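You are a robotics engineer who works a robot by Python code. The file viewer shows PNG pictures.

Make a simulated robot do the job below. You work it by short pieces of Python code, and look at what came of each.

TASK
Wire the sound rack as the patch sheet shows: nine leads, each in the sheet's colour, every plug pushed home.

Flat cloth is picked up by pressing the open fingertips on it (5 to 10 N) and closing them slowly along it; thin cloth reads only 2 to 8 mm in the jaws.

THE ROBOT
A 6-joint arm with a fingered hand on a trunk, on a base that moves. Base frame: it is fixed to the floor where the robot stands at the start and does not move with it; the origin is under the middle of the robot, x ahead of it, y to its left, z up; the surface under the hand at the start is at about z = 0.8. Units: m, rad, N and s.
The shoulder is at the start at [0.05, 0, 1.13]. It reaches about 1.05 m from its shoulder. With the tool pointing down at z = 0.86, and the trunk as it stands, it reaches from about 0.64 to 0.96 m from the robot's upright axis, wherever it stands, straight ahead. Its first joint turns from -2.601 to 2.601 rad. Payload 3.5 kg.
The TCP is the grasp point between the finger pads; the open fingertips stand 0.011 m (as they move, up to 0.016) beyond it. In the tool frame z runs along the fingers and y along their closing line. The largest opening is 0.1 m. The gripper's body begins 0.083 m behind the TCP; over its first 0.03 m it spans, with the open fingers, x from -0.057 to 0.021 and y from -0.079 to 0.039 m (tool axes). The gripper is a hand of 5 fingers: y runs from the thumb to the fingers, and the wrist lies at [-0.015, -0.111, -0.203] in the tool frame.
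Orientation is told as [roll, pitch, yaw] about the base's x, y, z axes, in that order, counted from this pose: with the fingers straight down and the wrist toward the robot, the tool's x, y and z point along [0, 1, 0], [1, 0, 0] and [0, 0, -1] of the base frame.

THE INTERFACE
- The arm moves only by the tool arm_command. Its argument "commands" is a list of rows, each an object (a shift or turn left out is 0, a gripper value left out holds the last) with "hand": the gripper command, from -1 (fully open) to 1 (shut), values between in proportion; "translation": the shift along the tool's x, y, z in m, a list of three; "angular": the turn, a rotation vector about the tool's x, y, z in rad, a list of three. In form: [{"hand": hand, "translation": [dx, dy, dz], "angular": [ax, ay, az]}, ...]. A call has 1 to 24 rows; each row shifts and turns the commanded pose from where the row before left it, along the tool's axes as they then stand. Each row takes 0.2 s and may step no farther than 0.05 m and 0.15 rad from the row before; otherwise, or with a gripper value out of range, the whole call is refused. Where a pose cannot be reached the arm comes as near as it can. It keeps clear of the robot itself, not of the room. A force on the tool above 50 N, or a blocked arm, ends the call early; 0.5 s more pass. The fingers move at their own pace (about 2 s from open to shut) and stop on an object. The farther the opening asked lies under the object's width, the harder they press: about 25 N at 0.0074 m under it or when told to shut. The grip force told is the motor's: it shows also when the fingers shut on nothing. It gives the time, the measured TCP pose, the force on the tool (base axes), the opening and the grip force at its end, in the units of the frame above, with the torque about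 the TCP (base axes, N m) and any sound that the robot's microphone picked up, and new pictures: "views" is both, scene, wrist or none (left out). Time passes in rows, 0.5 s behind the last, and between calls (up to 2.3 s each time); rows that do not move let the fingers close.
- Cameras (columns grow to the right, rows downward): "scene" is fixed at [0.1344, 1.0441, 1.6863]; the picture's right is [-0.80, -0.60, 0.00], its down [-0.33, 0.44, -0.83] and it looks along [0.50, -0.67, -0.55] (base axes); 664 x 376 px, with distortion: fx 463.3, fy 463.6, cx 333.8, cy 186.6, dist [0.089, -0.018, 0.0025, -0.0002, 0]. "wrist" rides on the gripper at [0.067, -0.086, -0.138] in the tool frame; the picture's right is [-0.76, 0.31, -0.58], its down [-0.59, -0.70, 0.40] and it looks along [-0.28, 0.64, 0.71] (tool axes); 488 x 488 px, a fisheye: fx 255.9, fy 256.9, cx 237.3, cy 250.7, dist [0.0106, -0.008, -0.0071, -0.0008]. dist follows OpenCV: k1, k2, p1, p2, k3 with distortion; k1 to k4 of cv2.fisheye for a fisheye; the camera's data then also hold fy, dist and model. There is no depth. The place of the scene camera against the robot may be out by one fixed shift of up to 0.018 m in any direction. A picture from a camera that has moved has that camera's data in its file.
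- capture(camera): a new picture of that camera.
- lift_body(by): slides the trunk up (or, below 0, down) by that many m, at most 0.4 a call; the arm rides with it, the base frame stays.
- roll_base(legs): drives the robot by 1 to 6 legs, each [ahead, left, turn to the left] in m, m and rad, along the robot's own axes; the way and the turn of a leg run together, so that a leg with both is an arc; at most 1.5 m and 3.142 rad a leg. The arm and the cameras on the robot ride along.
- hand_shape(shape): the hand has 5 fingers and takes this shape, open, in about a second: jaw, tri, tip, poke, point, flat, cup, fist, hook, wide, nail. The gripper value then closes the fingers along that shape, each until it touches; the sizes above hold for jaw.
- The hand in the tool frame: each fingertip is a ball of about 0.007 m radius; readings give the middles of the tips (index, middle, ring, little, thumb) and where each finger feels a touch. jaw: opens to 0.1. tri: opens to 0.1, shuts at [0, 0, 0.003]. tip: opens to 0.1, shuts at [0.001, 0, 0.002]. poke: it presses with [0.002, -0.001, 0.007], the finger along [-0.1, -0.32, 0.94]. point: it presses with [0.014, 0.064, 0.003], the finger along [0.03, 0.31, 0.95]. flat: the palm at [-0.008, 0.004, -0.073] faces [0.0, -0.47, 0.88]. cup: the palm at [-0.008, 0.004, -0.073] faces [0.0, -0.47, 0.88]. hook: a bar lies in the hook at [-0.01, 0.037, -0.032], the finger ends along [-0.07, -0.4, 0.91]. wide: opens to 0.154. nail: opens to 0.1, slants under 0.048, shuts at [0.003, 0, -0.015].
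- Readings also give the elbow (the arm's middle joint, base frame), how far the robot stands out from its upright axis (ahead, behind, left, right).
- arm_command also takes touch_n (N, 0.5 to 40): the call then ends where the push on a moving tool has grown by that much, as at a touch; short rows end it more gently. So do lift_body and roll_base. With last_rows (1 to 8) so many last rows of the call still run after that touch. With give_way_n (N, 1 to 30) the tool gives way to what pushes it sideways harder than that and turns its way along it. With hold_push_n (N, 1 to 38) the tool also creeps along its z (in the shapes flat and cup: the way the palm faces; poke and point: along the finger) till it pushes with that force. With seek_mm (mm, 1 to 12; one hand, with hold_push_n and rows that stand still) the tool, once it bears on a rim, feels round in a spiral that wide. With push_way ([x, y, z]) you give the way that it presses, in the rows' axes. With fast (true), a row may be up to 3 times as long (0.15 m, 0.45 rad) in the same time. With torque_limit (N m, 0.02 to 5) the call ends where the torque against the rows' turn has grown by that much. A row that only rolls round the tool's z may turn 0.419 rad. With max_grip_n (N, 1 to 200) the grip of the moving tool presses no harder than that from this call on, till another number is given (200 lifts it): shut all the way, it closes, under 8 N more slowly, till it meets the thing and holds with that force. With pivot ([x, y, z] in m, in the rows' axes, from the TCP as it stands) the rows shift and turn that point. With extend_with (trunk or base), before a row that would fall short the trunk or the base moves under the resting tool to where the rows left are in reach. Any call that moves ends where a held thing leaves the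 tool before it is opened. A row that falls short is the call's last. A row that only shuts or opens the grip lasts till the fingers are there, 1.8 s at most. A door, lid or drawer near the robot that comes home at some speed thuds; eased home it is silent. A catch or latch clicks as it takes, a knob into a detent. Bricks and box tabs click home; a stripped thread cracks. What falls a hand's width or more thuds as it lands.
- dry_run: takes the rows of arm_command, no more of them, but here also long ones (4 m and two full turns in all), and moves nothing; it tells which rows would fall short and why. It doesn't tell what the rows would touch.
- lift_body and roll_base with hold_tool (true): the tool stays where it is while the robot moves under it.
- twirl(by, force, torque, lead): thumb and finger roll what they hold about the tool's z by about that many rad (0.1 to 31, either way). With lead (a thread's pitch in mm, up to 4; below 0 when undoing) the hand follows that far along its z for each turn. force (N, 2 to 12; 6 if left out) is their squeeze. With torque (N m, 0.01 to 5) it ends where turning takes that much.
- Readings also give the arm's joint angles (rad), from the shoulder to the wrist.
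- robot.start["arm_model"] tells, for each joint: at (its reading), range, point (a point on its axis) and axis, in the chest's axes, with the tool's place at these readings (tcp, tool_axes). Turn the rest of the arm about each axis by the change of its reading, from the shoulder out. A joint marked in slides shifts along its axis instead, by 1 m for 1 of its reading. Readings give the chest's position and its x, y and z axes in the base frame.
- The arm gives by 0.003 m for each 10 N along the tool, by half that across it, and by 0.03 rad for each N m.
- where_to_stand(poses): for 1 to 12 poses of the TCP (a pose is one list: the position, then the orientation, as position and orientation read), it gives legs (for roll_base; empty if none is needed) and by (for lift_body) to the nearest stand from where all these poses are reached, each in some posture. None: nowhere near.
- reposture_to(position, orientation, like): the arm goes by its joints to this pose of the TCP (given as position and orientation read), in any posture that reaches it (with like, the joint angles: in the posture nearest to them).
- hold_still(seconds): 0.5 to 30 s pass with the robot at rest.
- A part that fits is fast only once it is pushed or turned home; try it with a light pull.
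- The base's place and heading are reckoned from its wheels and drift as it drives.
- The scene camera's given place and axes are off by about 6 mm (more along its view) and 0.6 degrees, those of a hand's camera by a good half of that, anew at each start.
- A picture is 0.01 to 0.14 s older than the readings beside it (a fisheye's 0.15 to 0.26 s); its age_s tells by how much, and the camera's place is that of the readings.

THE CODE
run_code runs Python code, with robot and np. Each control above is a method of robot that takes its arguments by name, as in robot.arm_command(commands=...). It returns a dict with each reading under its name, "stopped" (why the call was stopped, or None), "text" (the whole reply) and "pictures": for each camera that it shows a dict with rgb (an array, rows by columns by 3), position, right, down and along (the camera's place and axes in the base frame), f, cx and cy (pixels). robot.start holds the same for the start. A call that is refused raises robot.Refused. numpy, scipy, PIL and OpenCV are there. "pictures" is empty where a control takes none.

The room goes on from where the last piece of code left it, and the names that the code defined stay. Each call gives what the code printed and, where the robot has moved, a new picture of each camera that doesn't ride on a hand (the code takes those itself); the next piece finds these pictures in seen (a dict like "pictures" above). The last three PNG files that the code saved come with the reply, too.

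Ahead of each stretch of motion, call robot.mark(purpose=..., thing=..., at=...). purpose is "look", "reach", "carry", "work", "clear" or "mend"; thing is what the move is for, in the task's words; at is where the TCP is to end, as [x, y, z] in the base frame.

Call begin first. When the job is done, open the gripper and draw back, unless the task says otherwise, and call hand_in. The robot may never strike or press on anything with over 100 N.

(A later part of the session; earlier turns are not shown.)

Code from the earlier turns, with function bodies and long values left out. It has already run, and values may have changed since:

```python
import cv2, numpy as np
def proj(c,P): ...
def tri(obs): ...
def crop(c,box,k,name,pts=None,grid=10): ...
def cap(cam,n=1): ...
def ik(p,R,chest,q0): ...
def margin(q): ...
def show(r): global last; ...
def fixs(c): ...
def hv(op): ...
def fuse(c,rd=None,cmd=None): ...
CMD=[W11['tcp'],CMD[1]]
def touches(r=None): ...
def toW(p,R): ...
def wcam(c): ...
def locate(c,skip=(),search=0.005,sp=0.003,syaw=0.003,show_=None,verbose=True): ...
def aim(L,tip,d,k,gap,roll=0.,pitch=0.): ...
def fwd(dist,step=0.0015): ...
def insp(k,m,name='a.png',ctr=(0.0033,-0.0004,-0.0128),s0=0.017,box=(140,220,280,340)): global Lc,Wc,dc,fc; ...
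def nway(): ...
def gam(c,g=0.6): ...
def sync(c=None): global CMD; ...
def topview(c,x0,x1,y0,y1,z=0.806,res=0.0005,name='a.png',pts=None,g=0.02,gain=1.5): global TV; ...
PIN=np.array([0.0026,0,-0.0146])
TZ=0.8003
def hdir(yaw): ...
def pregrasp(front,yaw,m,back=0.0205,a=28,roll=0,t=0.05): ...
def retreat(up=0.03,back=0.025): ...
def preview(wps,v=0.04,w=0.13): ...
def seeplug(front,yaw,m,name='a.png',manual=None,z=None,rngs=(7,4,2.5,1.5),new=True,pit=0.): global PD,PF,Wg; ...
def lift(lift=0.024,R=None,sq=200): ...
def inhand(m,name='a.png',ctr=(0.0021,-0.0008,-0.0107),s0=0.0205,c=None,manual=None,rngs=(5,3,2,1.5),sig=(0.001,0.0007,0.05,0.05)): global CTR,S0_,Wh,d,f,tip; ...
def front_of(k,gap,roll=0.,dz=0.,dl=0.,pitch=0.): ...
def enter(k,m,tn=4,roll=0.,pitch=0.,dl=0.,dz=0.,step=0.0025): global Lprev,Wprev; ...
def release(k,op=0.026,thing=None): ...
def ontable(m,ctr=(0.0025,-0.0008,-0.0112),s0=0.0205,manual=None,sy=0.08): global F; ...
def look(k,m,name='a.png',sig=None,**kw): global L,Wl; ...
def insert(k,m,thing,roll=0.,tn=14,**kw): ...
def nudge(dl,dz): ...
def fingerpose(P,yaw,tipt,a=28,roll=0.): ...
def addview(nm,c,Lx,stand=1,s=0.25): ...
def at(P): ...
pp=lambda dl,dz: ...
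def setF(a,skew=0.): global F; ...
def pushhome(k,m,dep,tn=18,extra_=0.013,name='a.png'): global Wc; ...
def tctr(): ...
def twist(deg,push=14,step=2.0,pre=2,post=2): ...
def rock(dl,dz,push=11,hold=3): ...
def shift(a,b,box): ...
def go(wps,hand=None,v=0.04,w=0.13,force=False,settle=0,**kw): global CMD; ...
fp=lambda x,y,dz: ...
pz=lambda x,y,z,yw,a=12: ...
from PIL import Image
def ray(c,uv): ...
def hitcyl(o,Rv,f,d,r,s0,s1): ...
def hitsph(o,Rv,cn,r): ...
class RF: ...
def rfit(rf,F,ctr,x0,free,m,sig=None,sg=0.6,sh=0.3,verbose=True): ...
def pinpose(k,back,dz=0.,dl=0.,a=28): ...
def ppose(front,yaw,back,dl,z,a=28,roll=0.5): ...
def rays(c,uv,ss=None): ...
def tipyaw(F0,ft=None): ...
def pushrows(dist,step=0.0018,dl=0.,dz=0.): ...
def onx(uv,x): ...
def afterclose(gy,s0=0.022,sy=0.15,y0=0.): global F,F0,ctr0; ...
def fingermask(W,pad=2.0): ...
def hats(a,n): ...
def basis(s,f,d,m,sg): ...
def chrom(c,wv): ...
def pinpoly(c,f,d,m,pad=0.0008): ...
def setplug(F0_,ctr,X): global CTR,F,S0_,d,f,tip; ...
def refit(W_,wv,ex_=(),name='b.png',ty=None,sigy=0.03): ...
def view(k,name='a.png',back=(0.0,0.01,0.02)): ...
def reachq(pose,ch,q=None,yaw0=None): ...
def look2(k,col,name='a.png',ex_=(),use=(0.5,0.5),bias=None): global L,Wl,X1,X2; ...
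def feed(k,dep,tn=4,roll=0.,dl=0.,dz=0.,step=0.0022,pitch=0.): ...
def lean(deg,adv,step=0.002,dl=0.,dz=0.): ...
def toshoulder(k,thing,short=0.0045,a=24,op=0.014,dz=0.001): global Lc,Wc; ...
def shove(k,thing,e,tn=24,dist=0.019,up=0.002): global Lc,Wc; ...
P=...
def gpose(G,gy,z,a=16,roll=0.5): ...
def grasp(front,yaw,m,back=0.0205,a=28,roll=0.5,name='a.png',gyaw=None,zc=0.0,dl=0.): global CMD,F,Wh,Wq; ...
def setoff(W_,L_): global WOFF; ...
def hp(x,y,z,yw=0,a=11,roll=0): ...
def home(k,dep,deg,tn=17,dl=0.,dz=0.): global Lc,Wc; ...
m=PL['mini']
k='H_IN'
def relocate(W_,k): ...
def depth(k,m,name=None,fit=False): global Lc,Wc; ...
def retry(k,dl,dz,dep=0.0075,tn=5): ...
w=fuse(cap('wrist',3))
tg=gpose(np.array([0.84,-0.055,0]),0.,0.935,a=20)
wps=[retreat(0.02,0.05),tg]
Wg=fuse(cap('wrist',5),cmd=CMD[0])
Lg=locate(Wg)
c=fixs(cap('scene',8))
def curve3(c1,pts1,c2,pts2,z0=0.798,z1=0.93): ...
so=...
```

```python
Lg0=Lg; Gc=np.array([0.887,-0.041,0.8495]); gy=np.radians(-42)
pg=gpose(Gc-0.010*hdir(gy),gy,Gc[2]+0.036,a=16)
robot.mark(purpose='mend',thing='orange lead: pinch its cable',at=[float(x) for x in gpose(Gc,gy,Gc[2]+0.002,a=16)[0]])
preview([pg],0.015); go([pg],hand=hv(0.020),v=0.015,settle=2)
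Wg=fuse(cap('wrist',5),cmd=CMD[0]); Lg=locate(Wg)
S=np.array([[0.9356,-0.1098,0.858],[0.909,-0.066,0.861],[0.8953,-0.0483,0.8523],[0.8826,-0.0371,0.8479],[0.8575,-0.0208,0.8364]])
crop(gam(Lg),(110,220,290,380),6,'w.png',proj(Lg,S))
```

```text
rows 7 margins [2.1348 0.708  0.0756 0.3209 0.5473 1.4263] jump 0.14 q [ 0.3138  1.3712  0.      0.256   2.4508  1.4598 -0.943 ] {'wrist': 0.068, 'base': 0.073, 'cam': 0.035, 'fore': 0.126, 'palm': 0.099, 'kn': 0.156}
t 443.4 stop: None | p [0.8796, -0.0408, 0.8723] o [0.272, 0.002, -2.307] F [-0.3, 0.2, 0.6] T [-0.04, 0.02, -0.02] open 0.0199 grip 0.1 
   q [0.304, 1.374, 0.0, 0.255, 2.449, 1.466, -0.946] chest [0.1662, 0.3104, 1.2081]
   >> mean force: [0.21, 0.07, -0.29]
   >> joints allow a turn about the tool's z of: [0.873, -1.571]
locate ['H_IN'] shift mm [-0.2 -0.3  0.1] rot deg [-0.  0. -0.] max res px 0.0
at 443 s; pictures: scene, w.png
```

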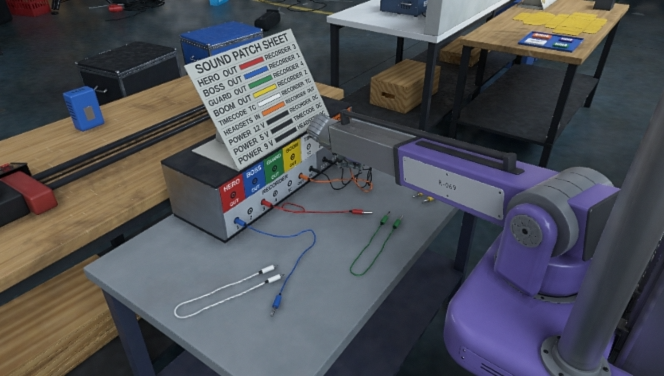

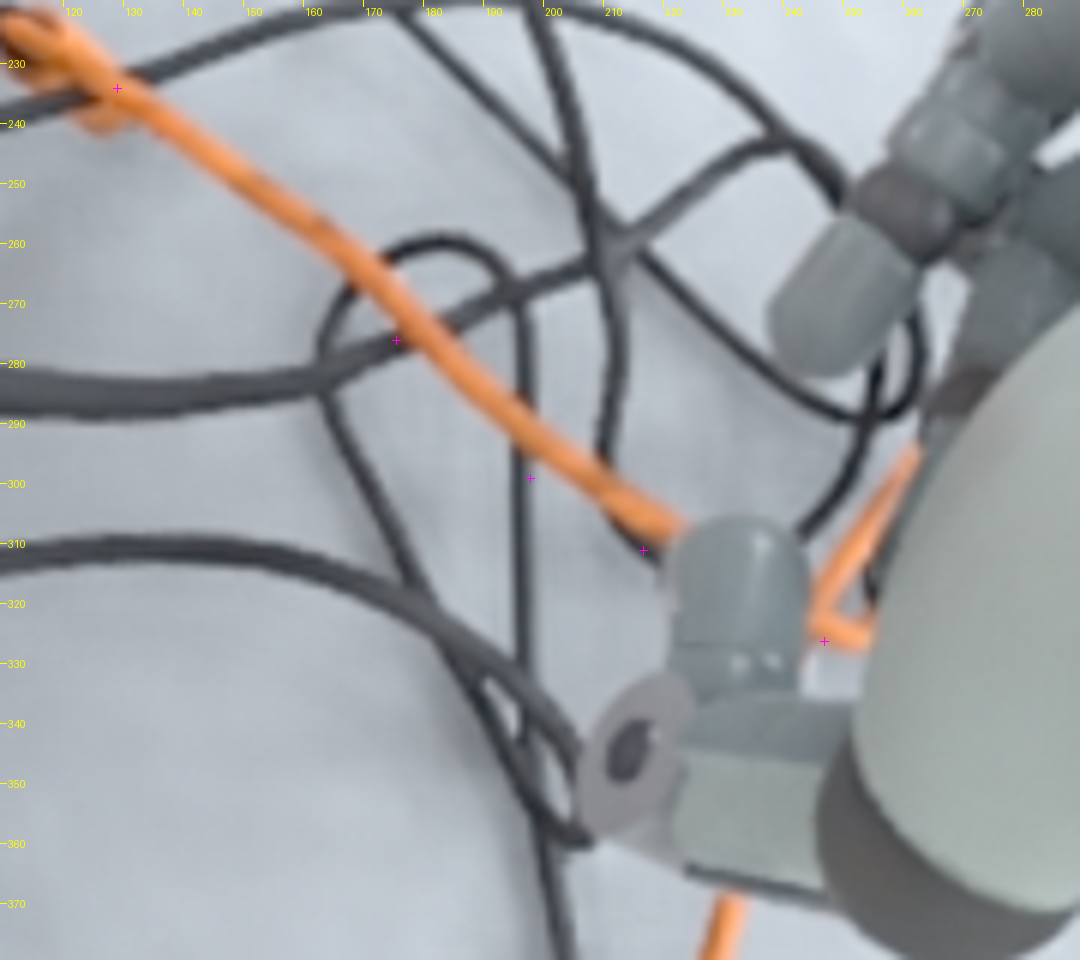

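```python
from scipy.interpolate import splprep,splev
def dense(pts,s=0.5):
    pts=np.array(pts,float); tck,_=splprep(pts.T,s=s,k=min(3,len(pts)-1)); return np.array(splev(np.linspace(0,1,600),tck)).T
dA=dense([(150,243),(151,255),(152,270),(152.5,288),(153.5,302),(156,312),(163,330),(171,347),(177,356),(183,363)])
dS=dense(so[:8])
for uv in [(170,264),(180,275),(190,286),(200,294.5),(210,301),(220,307)]:
    r=rays(Lg,[uv])[0]; zs=np.linspace(0.82,0.88,300); Ps=np.array([Lg['position']+r*(z-Lg['position'][2])/r[2] for z in zs])
    a=np.linalg.norm(proj(Lg0,Ps)[:,None]-dA[None],axis=2).min(1); b=np.linalg.norm(proj(c,Ps)[:,None]-dS[None],axis=2).min(1)
    i=(a**2+b**2).argmin(); print(uv,Ps[a.argmin()],Ps[b.argmin()],Ps[i],a[i].round(2),b[i].round(2))
```

```text
(170, 264) [ 0.9125 -0.0727  0.8684] [ 0.9132 -0.0715  0.8706] [ 0.9126 -0.0724  0.8688] 0.19 0.34
(180, 275) [ 0.9073 -0.0638  0.8666] [ 0.908  -0.0627  0.8688] [ 0.9073 -0.0637  0.8668] 0.09 0.31
(190, 286) [ 0.9018 -0.0553  0.8637] [ 0.9024 -0.0547  0.8654] [ 0.9018 -0.0553  0.8637] 0.04 0.23
(200, 294.5) [ 0.8963 -0.048   0.8625] [ 0.8968 -0.0475  0.8637] [ 0.8964 -0.0479  0.8627] 0.09 0.15
(210, 301) [ 0.8909 -0.0415  0.8627] [ 0.8918 -0.0409  0.8647] [ 0.8909 -0.0415  0.8627] 0.08 0.22
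(220, 307) [ 0.8848 -0.0358  0.8613] [ 0.8866 -0.0346  0.8656] [ 0.8849 -0.0357  0.8617] 0.15 0.42
at 443 s; pictures: none, as the robot has not moved
```

```python
Gc=np.array([0.889,-0.0395,0.8622]); gy=np.radians(-48)
go([gpose(Gc,gy,Gc[2]+0.0005,a=18)],v=0.007,settle=2)
crop(gam(fuse(cap('wrist',2))),(150,230,290,350),7,'b.png')
show(robot.arm_command(commands=[{'hand':1.0}],max_grip_n=20))
w=sync(fuse(cap('wrist',3))); crop(gam(w),(150,230,290,350),7,'a.png')
```

```text
t 444.9 stop: None | p [0.8879, -0.0458, 0.848] o [0.312, 0.001, -2.409] F [0.1, 0.3, 1.9] T [0.0, -0.01, 0.01] open 0.0199 grip 0.0 
   q [0.3, 1.344, 0.0, 0.278, 2.442, 1.491, -0.824] chest [0.1662, 0.3104, 1.2081]
   >> mean force: [0.4, 0.2, 0.1]
   >> joints allow a turn about the tool's z of: [0.698, -1.745]
t 446.5 stop: None | p [0.8879, -0.0458, 0.8481] o [0.312, 0.003, -2.409] F [-0.2, -0.8, 0.4] T [0.05, -0.02, 0.0] open 0.0001 grip 19.9 
   q [0.3, 1.344, 0.0, 0.278, 2.442, 1.491, -0.824] chest [0.1662, 0.3104, 1.2081]
   >> mean force: [0.01, 0.1, 0.08]
   >> joints allow a turn about the tool's z of: [0.698, -1.745]
at 447 s; pictures: scene, b.png, a.png
```

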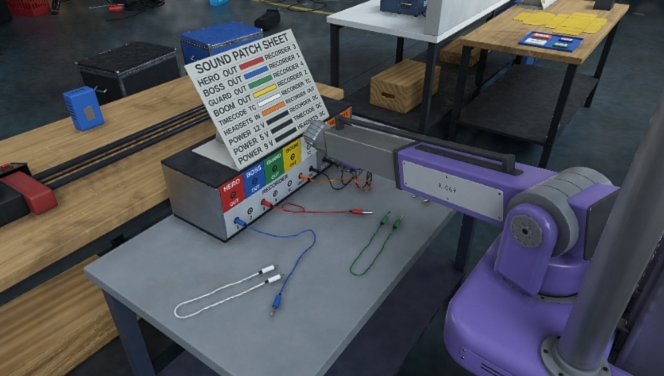

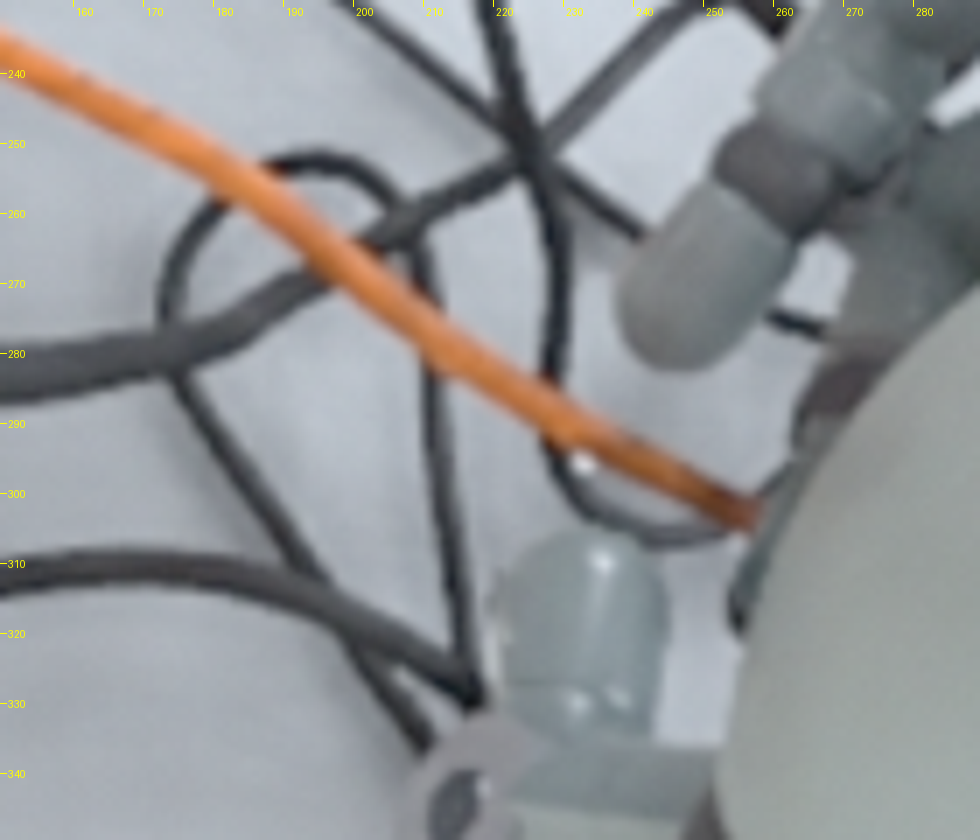

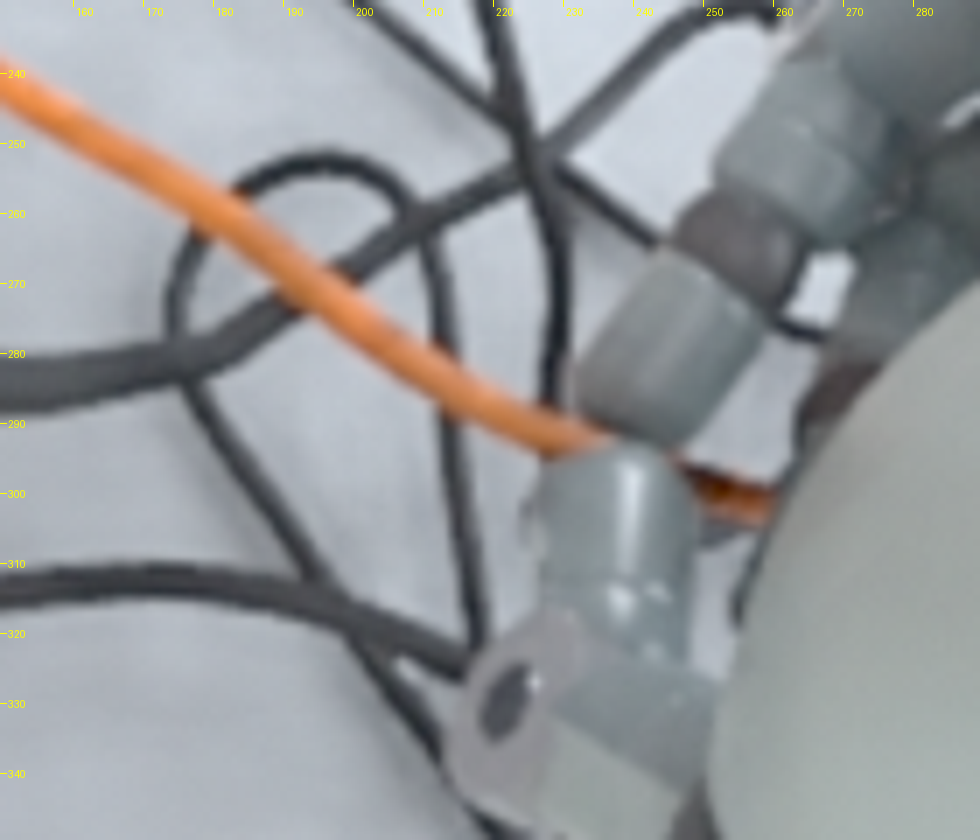

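```python
def gp(x,y,z,yw,a=16): return gpose(np.array([x,y,0.]),np.radians(yw),z,a=a,roll=0)
wps=[gp(0.898,-0.066,0.922,-45),gp(0.918,-0.108,0.968,-40),gp(0.915,-0.12,1.055,-40)]
robot.mark(purpose='mend',thing='orange lead: lift its plug out of the black cables',at=[float(x) for x in wps[-1][0]])
preview(wps,0.014); go(wps,v=0.014,settle=3)
c=fixs(cap('scene',2)); crop(c,(290,80,410,220),7,'sc.png')
w=fuse(cap('wrist',1)); crop(gam(w),(60,220,300,460),4,'w.png')
```

```text
rows 17 margins [2.1618 0.6881 0.031  0.4144 0.448  1.8154] jump 0.03 q [ 0.4038  1.5998  0.      0.3006  2.447   1.5591 -1.1865] {'wrist': 0.047, 'base': 0.054, 'cam': 0.02, 'fore': 0.104, 'palm': 0.07, 'kn': 0.121}
t 450.8 stop: None | p [0.9146, -0.1258, 1.0411] o [0.283, 0.001, -2.272] F [0.1, 0.7, -0.9] T [-0.02, 0.02, 0.0] open 0.0001 grip 20.0 
   q [0.391, 1.602, 0.0, 0.298, 2.445, 1.56, -1.182] chest [0.1663, 0.3102, 1.2081]
   >> mean force: [-0.02, 0.36, -0.63]
   >> joints allow a turn about the tool's z of: [0.349, -1.396]
at 451 s; pictures: scene, sc.png, w.png
```

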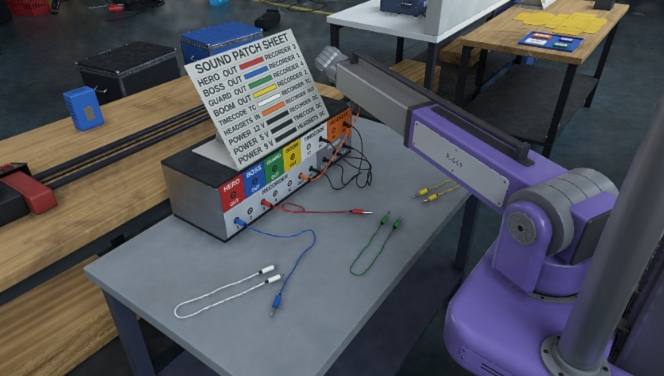

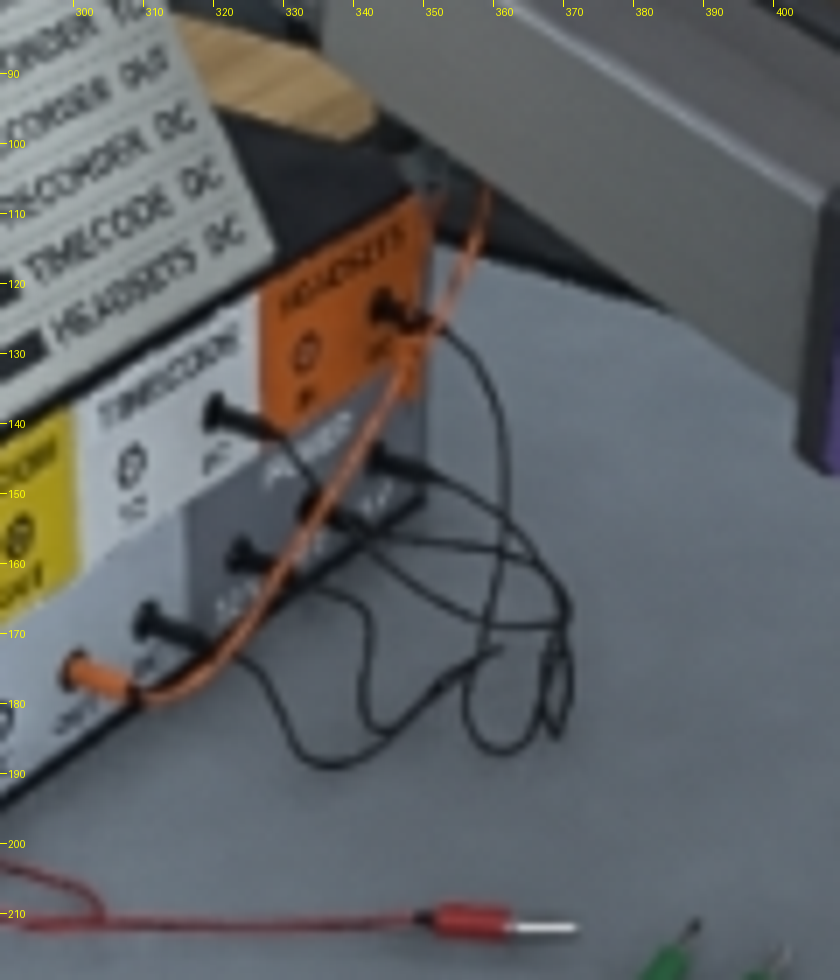

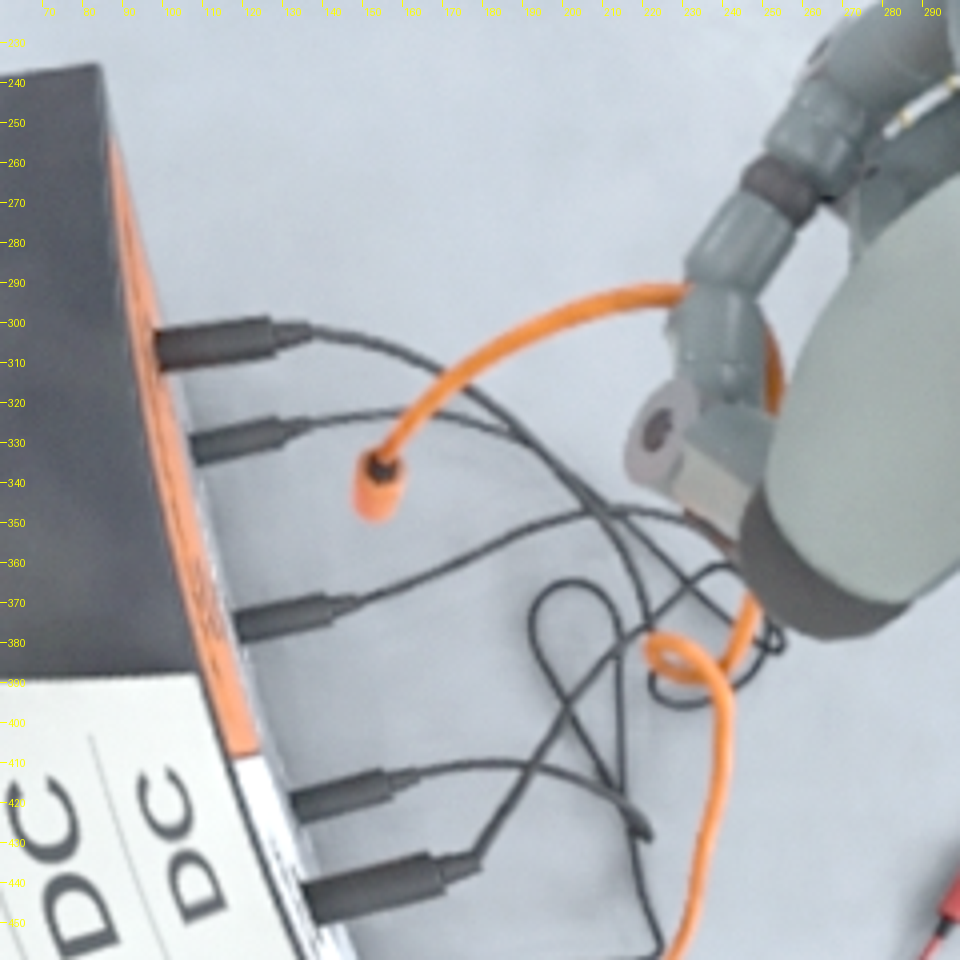

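```python
print(tri([(wcam(w),(153,347)),(c,(347.5,136))]))
T=np.array([0.765,-0.078]); u=np.array([-0.26,0.966]); Rr=0.172
wps=[gp(0.86,-0.055,1.07,-45),gp(0.77,-0.04,1.04,-65),gp(0.748,-0.045,0.975,-75)]
for ang in (30,50,67,79):
    h=Rr*np.sin(np.radians(ang)); z=TZ+0.006+Rr*np.cos(np.radians(ang)); off=np.array([-0.008,0])*max(0,1-ang/60)
    wps.append(gp(*(T+h*u+off),z,-75,14))
robot.mark(purpose='mend',thing='orange lead: lay its plug on the clear table',at=[float(x) for x in wps[-1][0]])
preview(wps,0.016); go(wps,v=0.016,settle=2)
c=fixs(cap('scene',3)); crop(c,(290,130,430,240),7,'sc.png')
w=fuse(cap('wrist',3),cmd=CMD[0]); topview(wcam(w),0.62,0.92,-0.17,0.16,TZ+0.006,0.00035,'top.png')
```

```text
(array([ 0.9611, -0.1254,  0.9232]), [array([ 0.2, -0.3]), array([-0.1,  0. ])])
rows 30 margins [2.1667 0.6055 0.037  0.2021 0.139  1.824 ] jump 0.05 q [ 0.2324  1.2688  0.      0.1619  2.6603  1.7616 -0.3816] {'wrist': 0.139, 'base': 0.134, 'cam': 0.105, 'fore': 0.183, 'palm': 0.128, 'kn': 0.16}
t 454.8 stop: None | p [0.7504, -0.0494, 0.9695] o [0.281, -0.003, -2.861] F [0.5, 0.6, 0.3] T [0.01, 0.02, 0.01] open 0.0001 grip 19.7 
   q [0.387, 1.501, 0.0, 0.195, 2.532, 1.85, -0.648] chest [0.1659, 0.3104, 1.2081]
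   >> joints allow a turn about the tool's z of: [0.524, -2.269]
t 458.3 stop: None | p [0.7205, 0.0814, 0.8242] o [0.248, 0.002, -2.887] F [-1.0, 0.0, 0.5] T [-0.01, 0.01, -0.03] open 0.0001 grip 20.2 
   q [0.218, 1.271, 0.0, 0.161, 2.663, 1.763, -0.372] chest [0.1658, 0.3107, 1.2081]
   >> mean force: [-0.3, -0.04, -0.27]
   >> joints allow a turn about the tool's z of: [0.349, -1.745]
at 458 s; pictures: scene, sc.png, top.png
```

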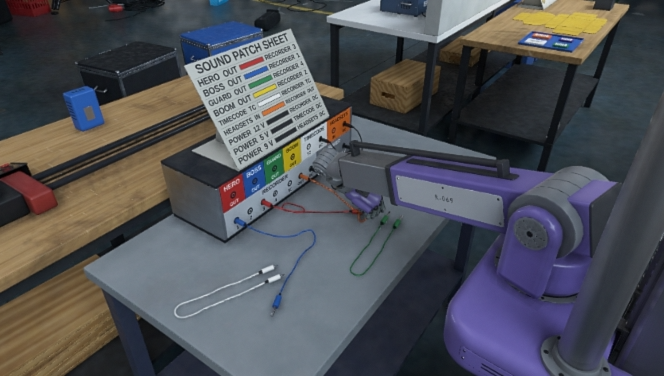

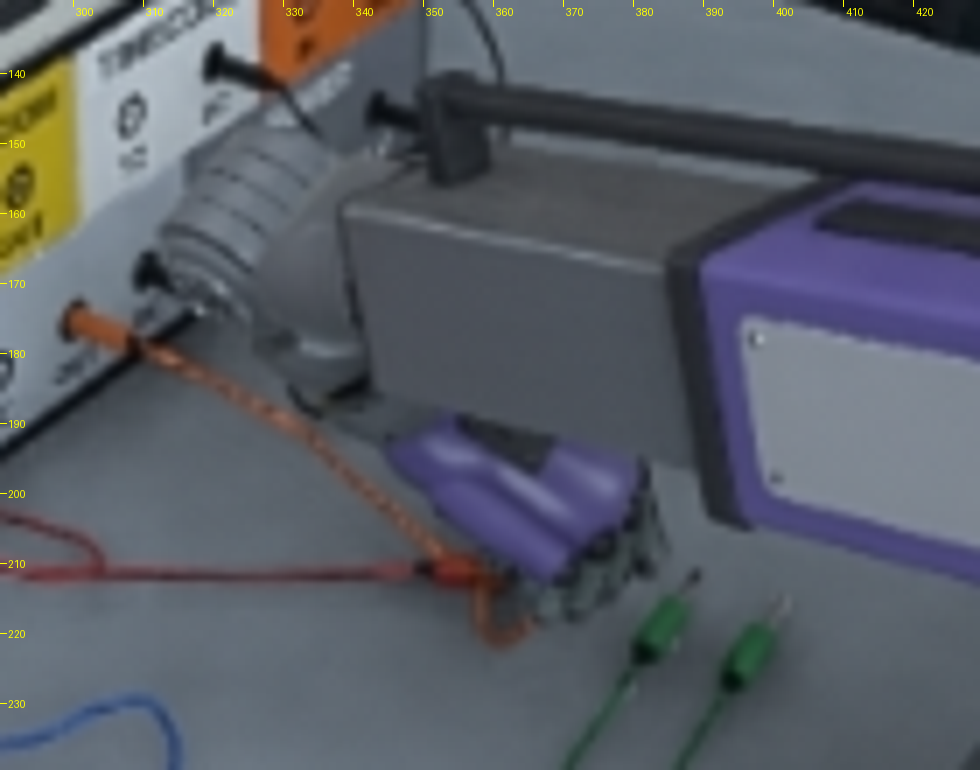

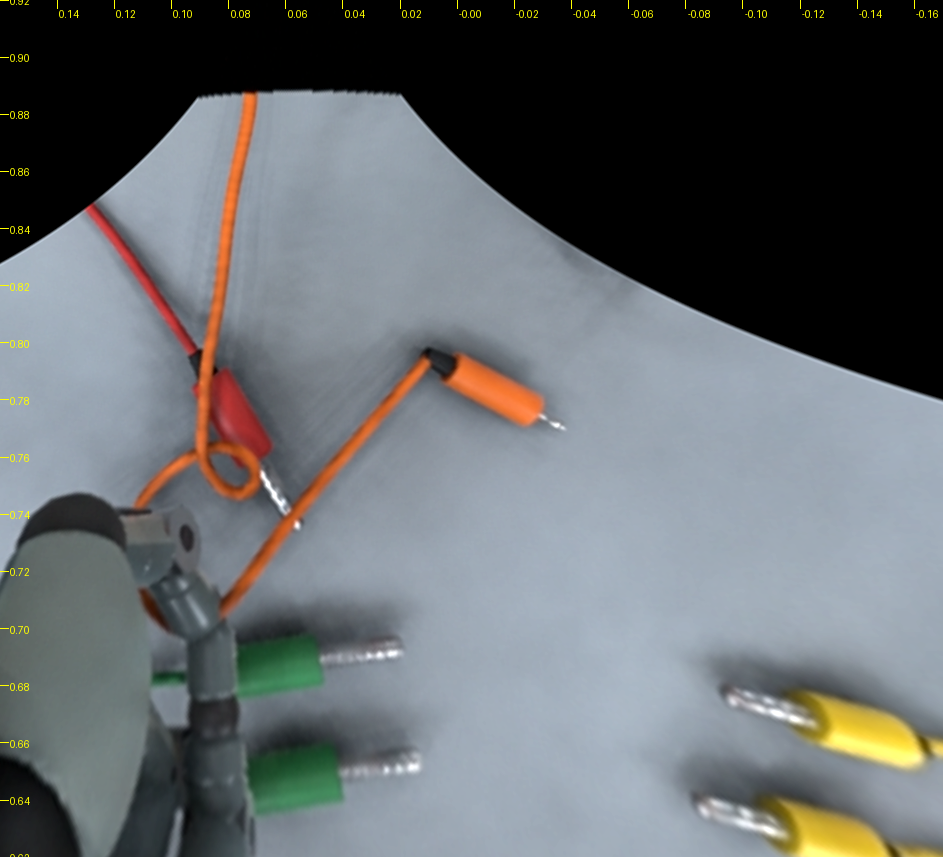

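```python
p_,R_=toW(*CMD); G=p_+R_@PIN
go([gp(G[0]-0.006,G[1]+0.016,0.834,-75,14)],v=0.006)
robot.mark(purpose='clear',thing='cable of the orange lead',at=[float(x) for x in CMD[0]+[0,0,0.05]])
show(robot.arm_command(commands=[{'hand':hv(0.024)}]))
front=np.array([0.778,-0.022,TZ+m['r']]); yaw=np.radians(-100); gy=np.radians(-95)
pg=gpose(front-0.038*hdir(yaw),gy,TZ+0.06,a=18)
robot.mark(purpose='reach',thing='orange lead, second plug',at=[float(x) for x in pg[0]])
wps=[(CMD[0]+[0.003,-0.003,0.045],CMD[1]),pg]
preview(wps,0.018); go(wps,v=0.018,settle=3)
Wg=fuse(cap('wrist',3),cmd=CMD[0]); topview(wcam(Wg),0.62,0.92,-0.17,0.16,TZ+0.006,0.00035,'top.png')
c=fixs(cap('scene',3)); crop(c,(290,130,430,240),7,'sc.png')
```

```text
t 459.6 stop: None | p [0.7141, 0.0987, 0.8191] o [0.248, 0.004, -2.887] F [-0.6, -0.5, -0.8] T [0.0, -0.03, -0.03] open 0.0001 grip 20.3 
   q [0.195, 1.258, 0.0, 0.154, 2.676, 1.761, -0.346] chest [0.1652, 0.3093, 1.2074]
   >> joints allow a turn about the tool's z of: [0.349, -1.745]
   off by [-0.0006  0.0037 -0.0001]
t 460.8 stop: None | p [0.7141, 0.0988, 0.819] o [0.248, 0.004, -2.887] F [0.0, 0.1, -0.4] T [-0.03, 0.02, 0.03] open 0.025 grip 0.1 
   q [0.195, 1.258, 0.0, 0.154, 2.676, 1.761, -0.346] chest [0.1652, 0.3093, 1.2074]
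   >> mean force: [-0.18, 0.08, 0.05]
   >> joints allow a turn about the tool's z of: [0.349, -1.745]
rows 10 margins [2.2361 0.6073 0.0669 0.1363 0.1016 2.6253] jump 0.04 q [ 0.3295  1.3365  0.      0.2647  2.7261  1.9055 -0.1548] {'wrist': 0.058, 'base': 0.096, 'cam': 0.115, 'fore': 0.118, 'palm': 0.152, 'kn': 0.216}
t 463.5 stop: None | p [0.7842, 0.0065, 0.8446] o [0.312, 0.007, 3.054] F [0.5, -0.4, 0.4] T [0.0, 0.0, -0.01] open 0.025 grip 0.2 
   q [0.323, 1.335, 0.0, 0.265, 2.726, 1.904, -0.162] chest [0.1655, 0.309, 1.2074]
   >> mean force: [0.0, -0.18, 0.05]
   >> joints allow a turn about the tool's z of: [0.175, -2.793]
at 464 s; pictures: scene, top.png, sc.png
```

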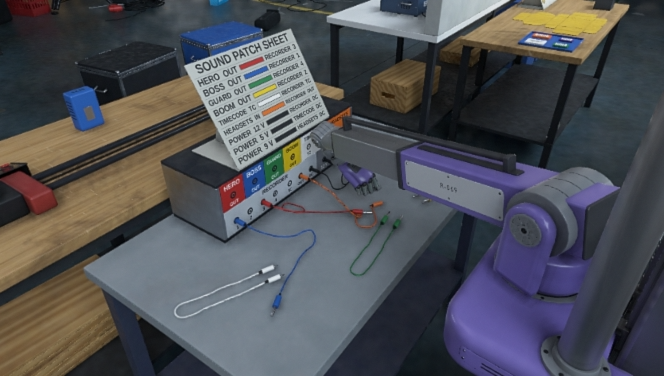

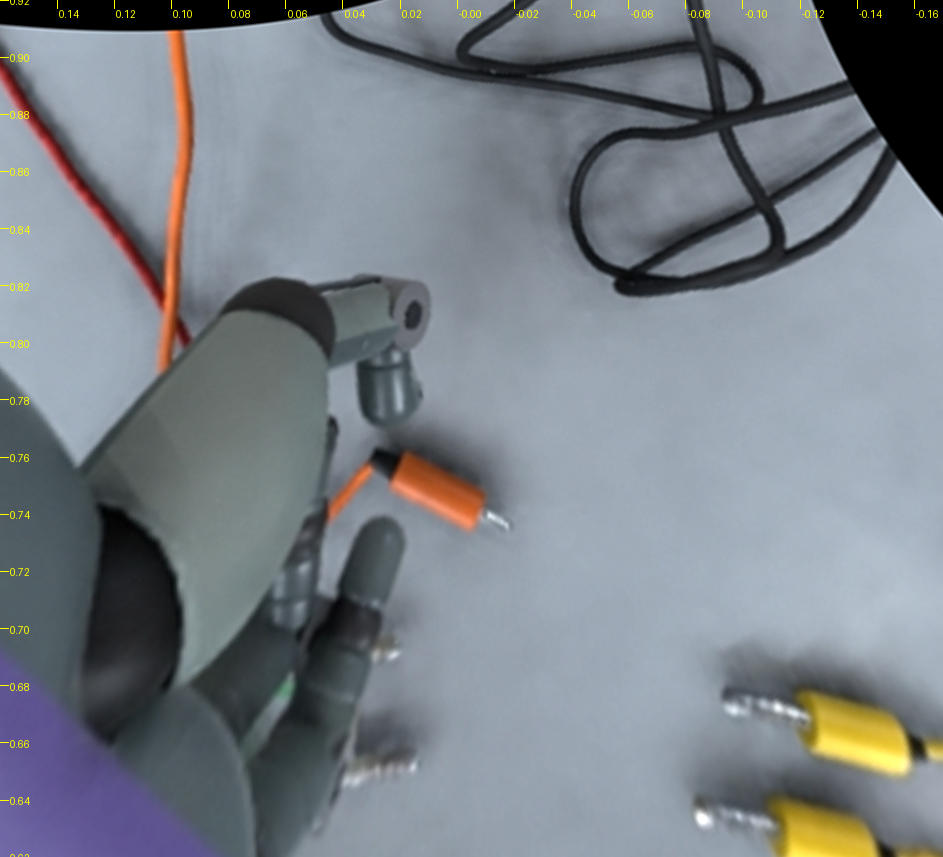

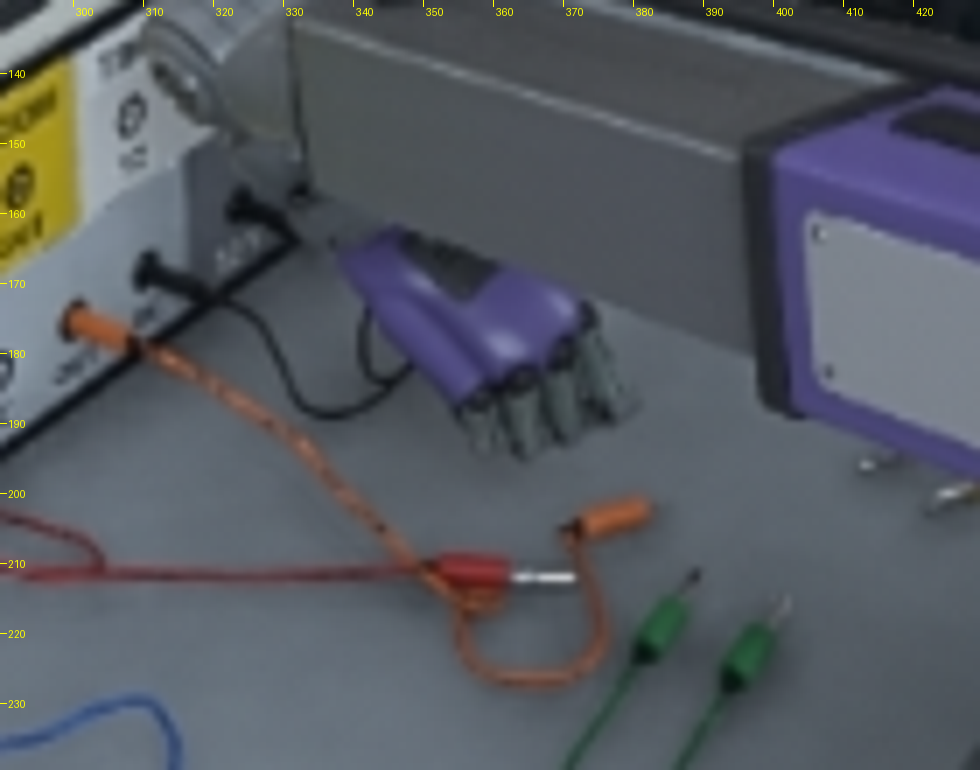

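```python
front=np.array([0.742,-0.008,TZ+m['r']]); yaw=np.radians(-118); gy=np.radians(-113)
pg=gpose(front-0.033*hdir(yaw),gy,TZ+0.040,a=19)
preview([pg],0.015); go([pg],hand=hv(0.019),v=0.015,settle=2)
front,yaw=seeplug(front,yaw,m,'a.png')
P=ppose(front,gy,0.021,0,TZ+0.008,19); print(margin(ik(*P,last['chest position'],last['joint angles'])))
```

```text
rows 4 margins [ 2.1914  0.6453  0.0624 -0.0134  0.0405  2.878 ] jump 0.09 q [0.3743 1.3085 0.     0.2692 2.8757 1.9667 0.1239] {'wrist': 0.06, 'base': 0.102, 'cam': 0.135, 'fore': 0.12, 'palm': 0.159, 'kn': 0.221}
LIMIT [ 2.1914  0.6453  0.0624 -0.0134  0.0405  2.878 ] 0.09307792247948476 [0.3743 1.3085 0.     0.2692 2.8757 1.9667 0.1239]
Traceback (most recent call last):
  File "code186", line 3, in <module>
    preview([pg],0.015); go([pg],hand=hv(0.019),v=0.015,settle=2)
                         ~~^^^^^^^^^^^^^^^^^^^^^^^^^^^^^^^^^^^^^^
  File "code80", line 5, in go
    if mm.min()<0 and not force: print('LIMIT',mm,jump,q); raise RuntimeError('joint limit')
                                                           ^^^^^^^^^^^^^^^^^^^^^^^^^^^^^^^^^
RuntimeError: joint limit
at 464 s; pictures: none, as the robot has not moved
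```

```python
gy=np.radians(-109)
pg=gpose(front-0.033*hdir(yaw),gy,TZ+0.040,a=19)
preview([pg],0.015); go([pg],hand=hv(0.019),v=0.015,settle=2)
front,yaw=seeplug(front,yaw,m,'a.png')
for g_ in (-109,-112,-115):
    P=gpose(front-0.021*hdir(yaw),np.radians(g_),TZ+0.008,19,0); print(margin(ik(*P,last['chest position'],last['joint angles'])))
```

```text
rows 4 margins [2.202  0.6434 0.067  0.0241 0.0583 2.8841] jump 0.07 q [0.3636 1.3066 0.     0.264  2.8382 1.9488 0.0653] {'wrist': 0.062, 'base': 0.103, 'cam': 0.133, 'fore': 0.121, 'palm': 0.161, 'kn': 0.223}
t 464.8 stop: None | p [0.7571, 0.0126, 0.8248] o [0.329, 0.005, 2.808] F [0.0, 0.5, 0.1] T [0.03, 0.03, -0.03] open 0.019 grip 0.0 
   q [0.358, 1.307, 0.0, 0.264, 2.838, 1.95, 0.061] chest [0.1655, 0.3089, 1.2074]
   >> mean force: [0.57, 0.03, 0.06]
   >> joints allow a turn about the tool's z of: [0.0, -2.967]
fit: front 14.2 mm ahead, off left/up 0.0 0.0 mm, yaw -0.5 pitch -0.0 deg, rms 0.08 px
front [ 0.7423 -0.0072  0.8064] yaw -118.5 box 145 253
[2.1867 0.6012 0.0582 0.0302 0.0946 2.9408]
[2.1787 0.6029 0.0541 0.0023 0.0807 2.8982]
[ 2.1706  0.6045  0.0504 -0.0262  0.068   2.8551]
at 465 s; pictures: scene, a.png
```

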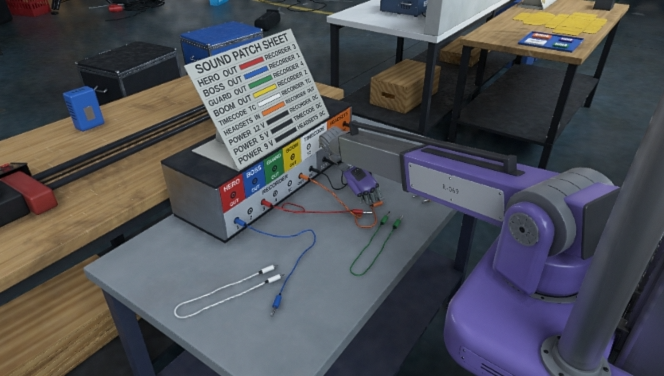

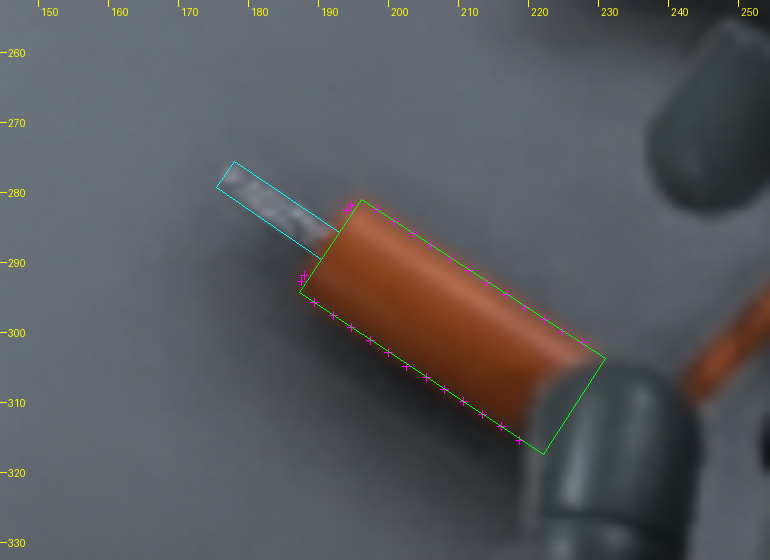

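```python
print(front,yaw,gy,k,m)
show(last) if False else None
```

```text
[ 0.7423 -0.0072  0.8064] -2.0684256831274137 -1.9024088846738192 H_IN {'r': 0.0061, 'L': 0.0315, 'Lp': 0.014, 'rp': 0.00175, 'rr': 0.0037, 'gray': True}
at 465 s; pictures: none, as the robot has not moved
```

```python
W0=fuse(cap('wrist',3),cmd=CMD[0])
Image.fromarray(np.clip(gam(W0,0.7)['rgb'],0,255).astype(np.uint8)).resize((976,976),Image.LANCZOS).save('a.png')
S0=cap('scene',3)
Image.fromarray(np.clip(S0['rgb'],0,255).astype(np.uint8)).resize((1328,752),Image.LANCZOS).save('b.png')
```

```text
at 465 s; pictures: a.png, b.png
```

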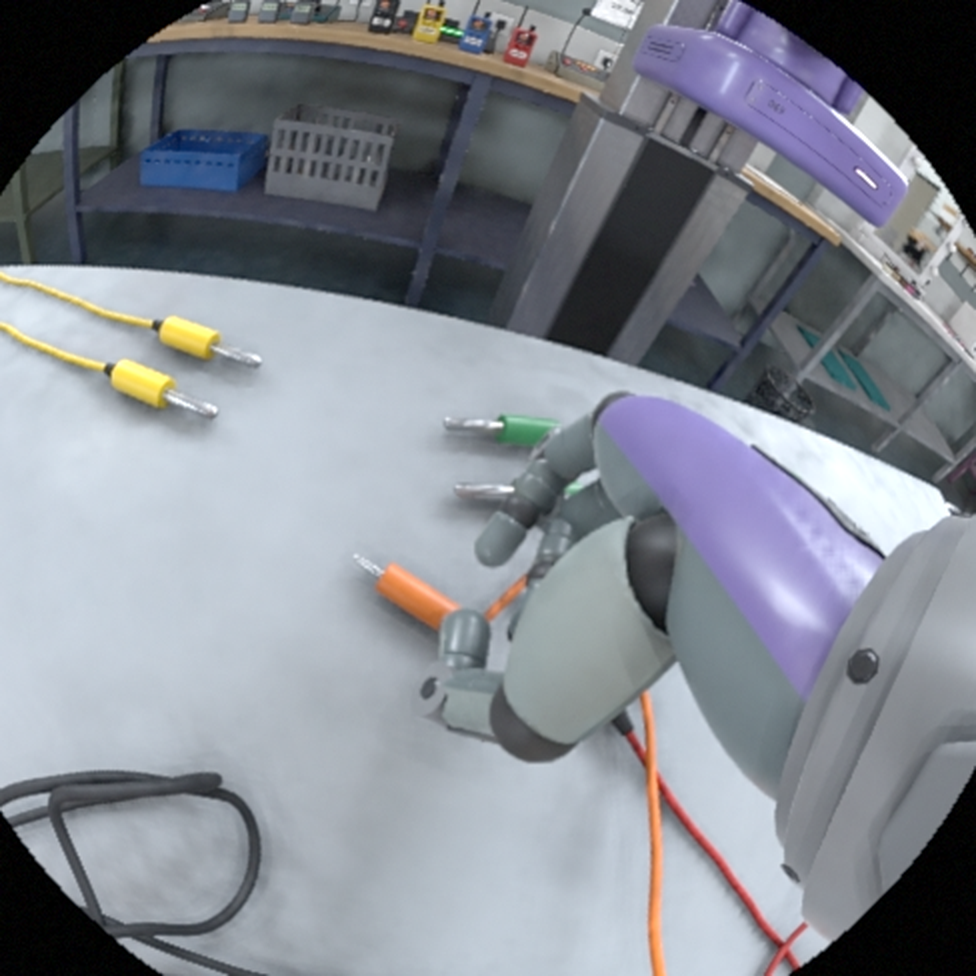

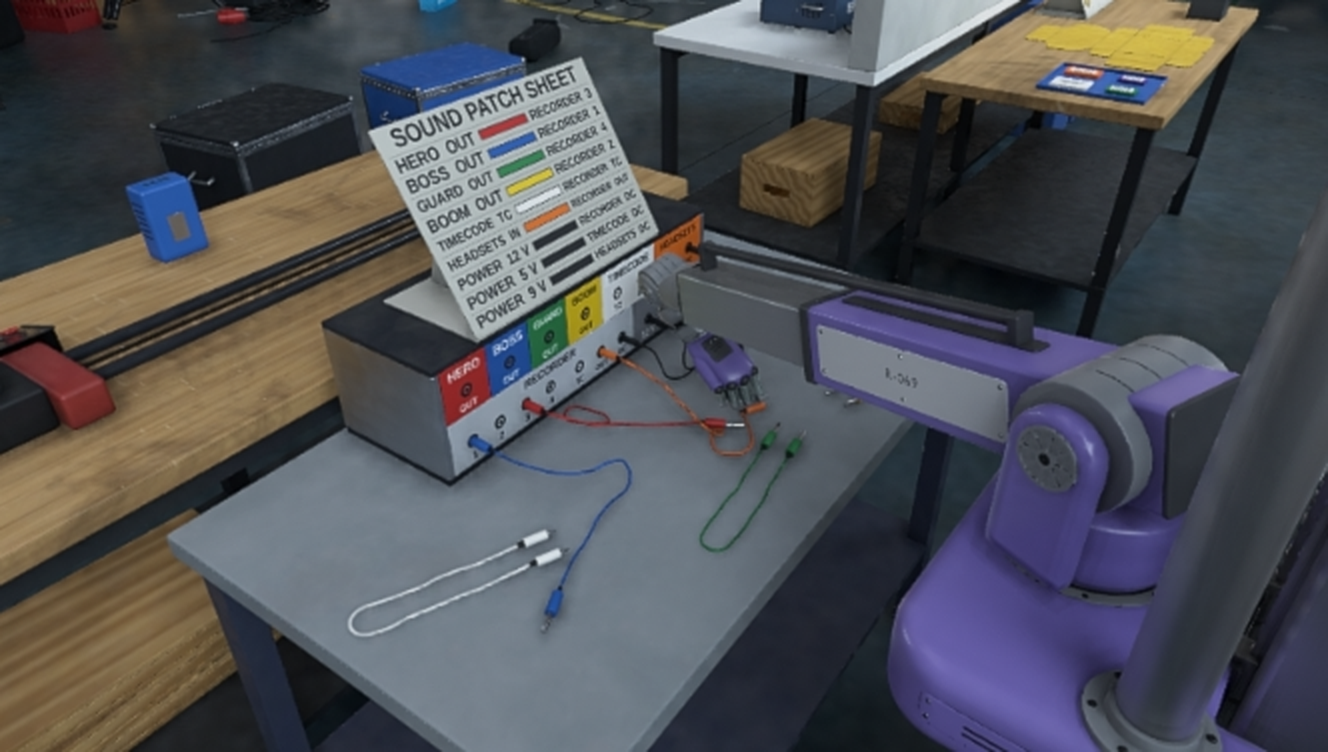

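```python
gy=np.radians(-110)
G=(front-0.021*hdir(yaw))
robot.mark(purpose='reach',thing='second plug of the orange lead',at=[float(G[0]),float(G[1]),0.808])
ok=grasp(front,yaw,m,back=0.021,a=19,roll=0,gyaw=gy); print(ok,touches())
if ok: afterclose(gy,s0=0.021,y0=-0.06)
```

```text
t 466.8 stop: None | p [0.7507, 0.0023, 0.794] o [0.33, 0.002, 2.791] F [-0.8, 0.1, 0.9] T [-0.02, 0.01, 0.02] open 0.019 grip 0.1 
   q [0.377, 1.267, 0.0, 0.274, 2.841, 1.913, 0.072] chest [0.1654, 0.3089, 1.2075]
   >> touch: [[-0.0018, 0.0154, -0.0072], -, -, -, -]
   >> joints allow a turn about the tool's z of: [0.0, -2.967]
t 468.6 stop: None | p [0.7509, 0.0022, 0.792] o [0.33, 0.002, 2.791] F [-0.7, -1.2, 1.4] T [-0.02, 0.01, 0.01] open 0.0093 grip 4.9 
   q [0.375, 1.265, 0.0, 0.274, 2.841, 1.911, 0.072] chest [0.1653, 0.3089, 1.2074]
   >> mean force: [0.0, -0.49, 2.17]
   >> touch: [[0.0039, 0.0051, -0.0129], -, -, -, [0.0018, -0.0084, -0.0134]]
   >> joints allow a turn about the tool's z of: [0.0, -2.967]
True [[0.0039, 0.0051, -0.0129], None, None, None, [0.0018, -0.0084, -0.0134]]
pinch height over axis mm [1.5 3.3]
fit: front 19.2 mm ahead, off left/up 0.3 -0.0 mm, yaw -1.0 pitch 0.0 deg, rms 0.14 px
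ctr0 [ 0.003  -0.0019 -0.0134] yaw in hand -4.4, tip line 0.9
at 469 s; pictures: scene, a.png
```

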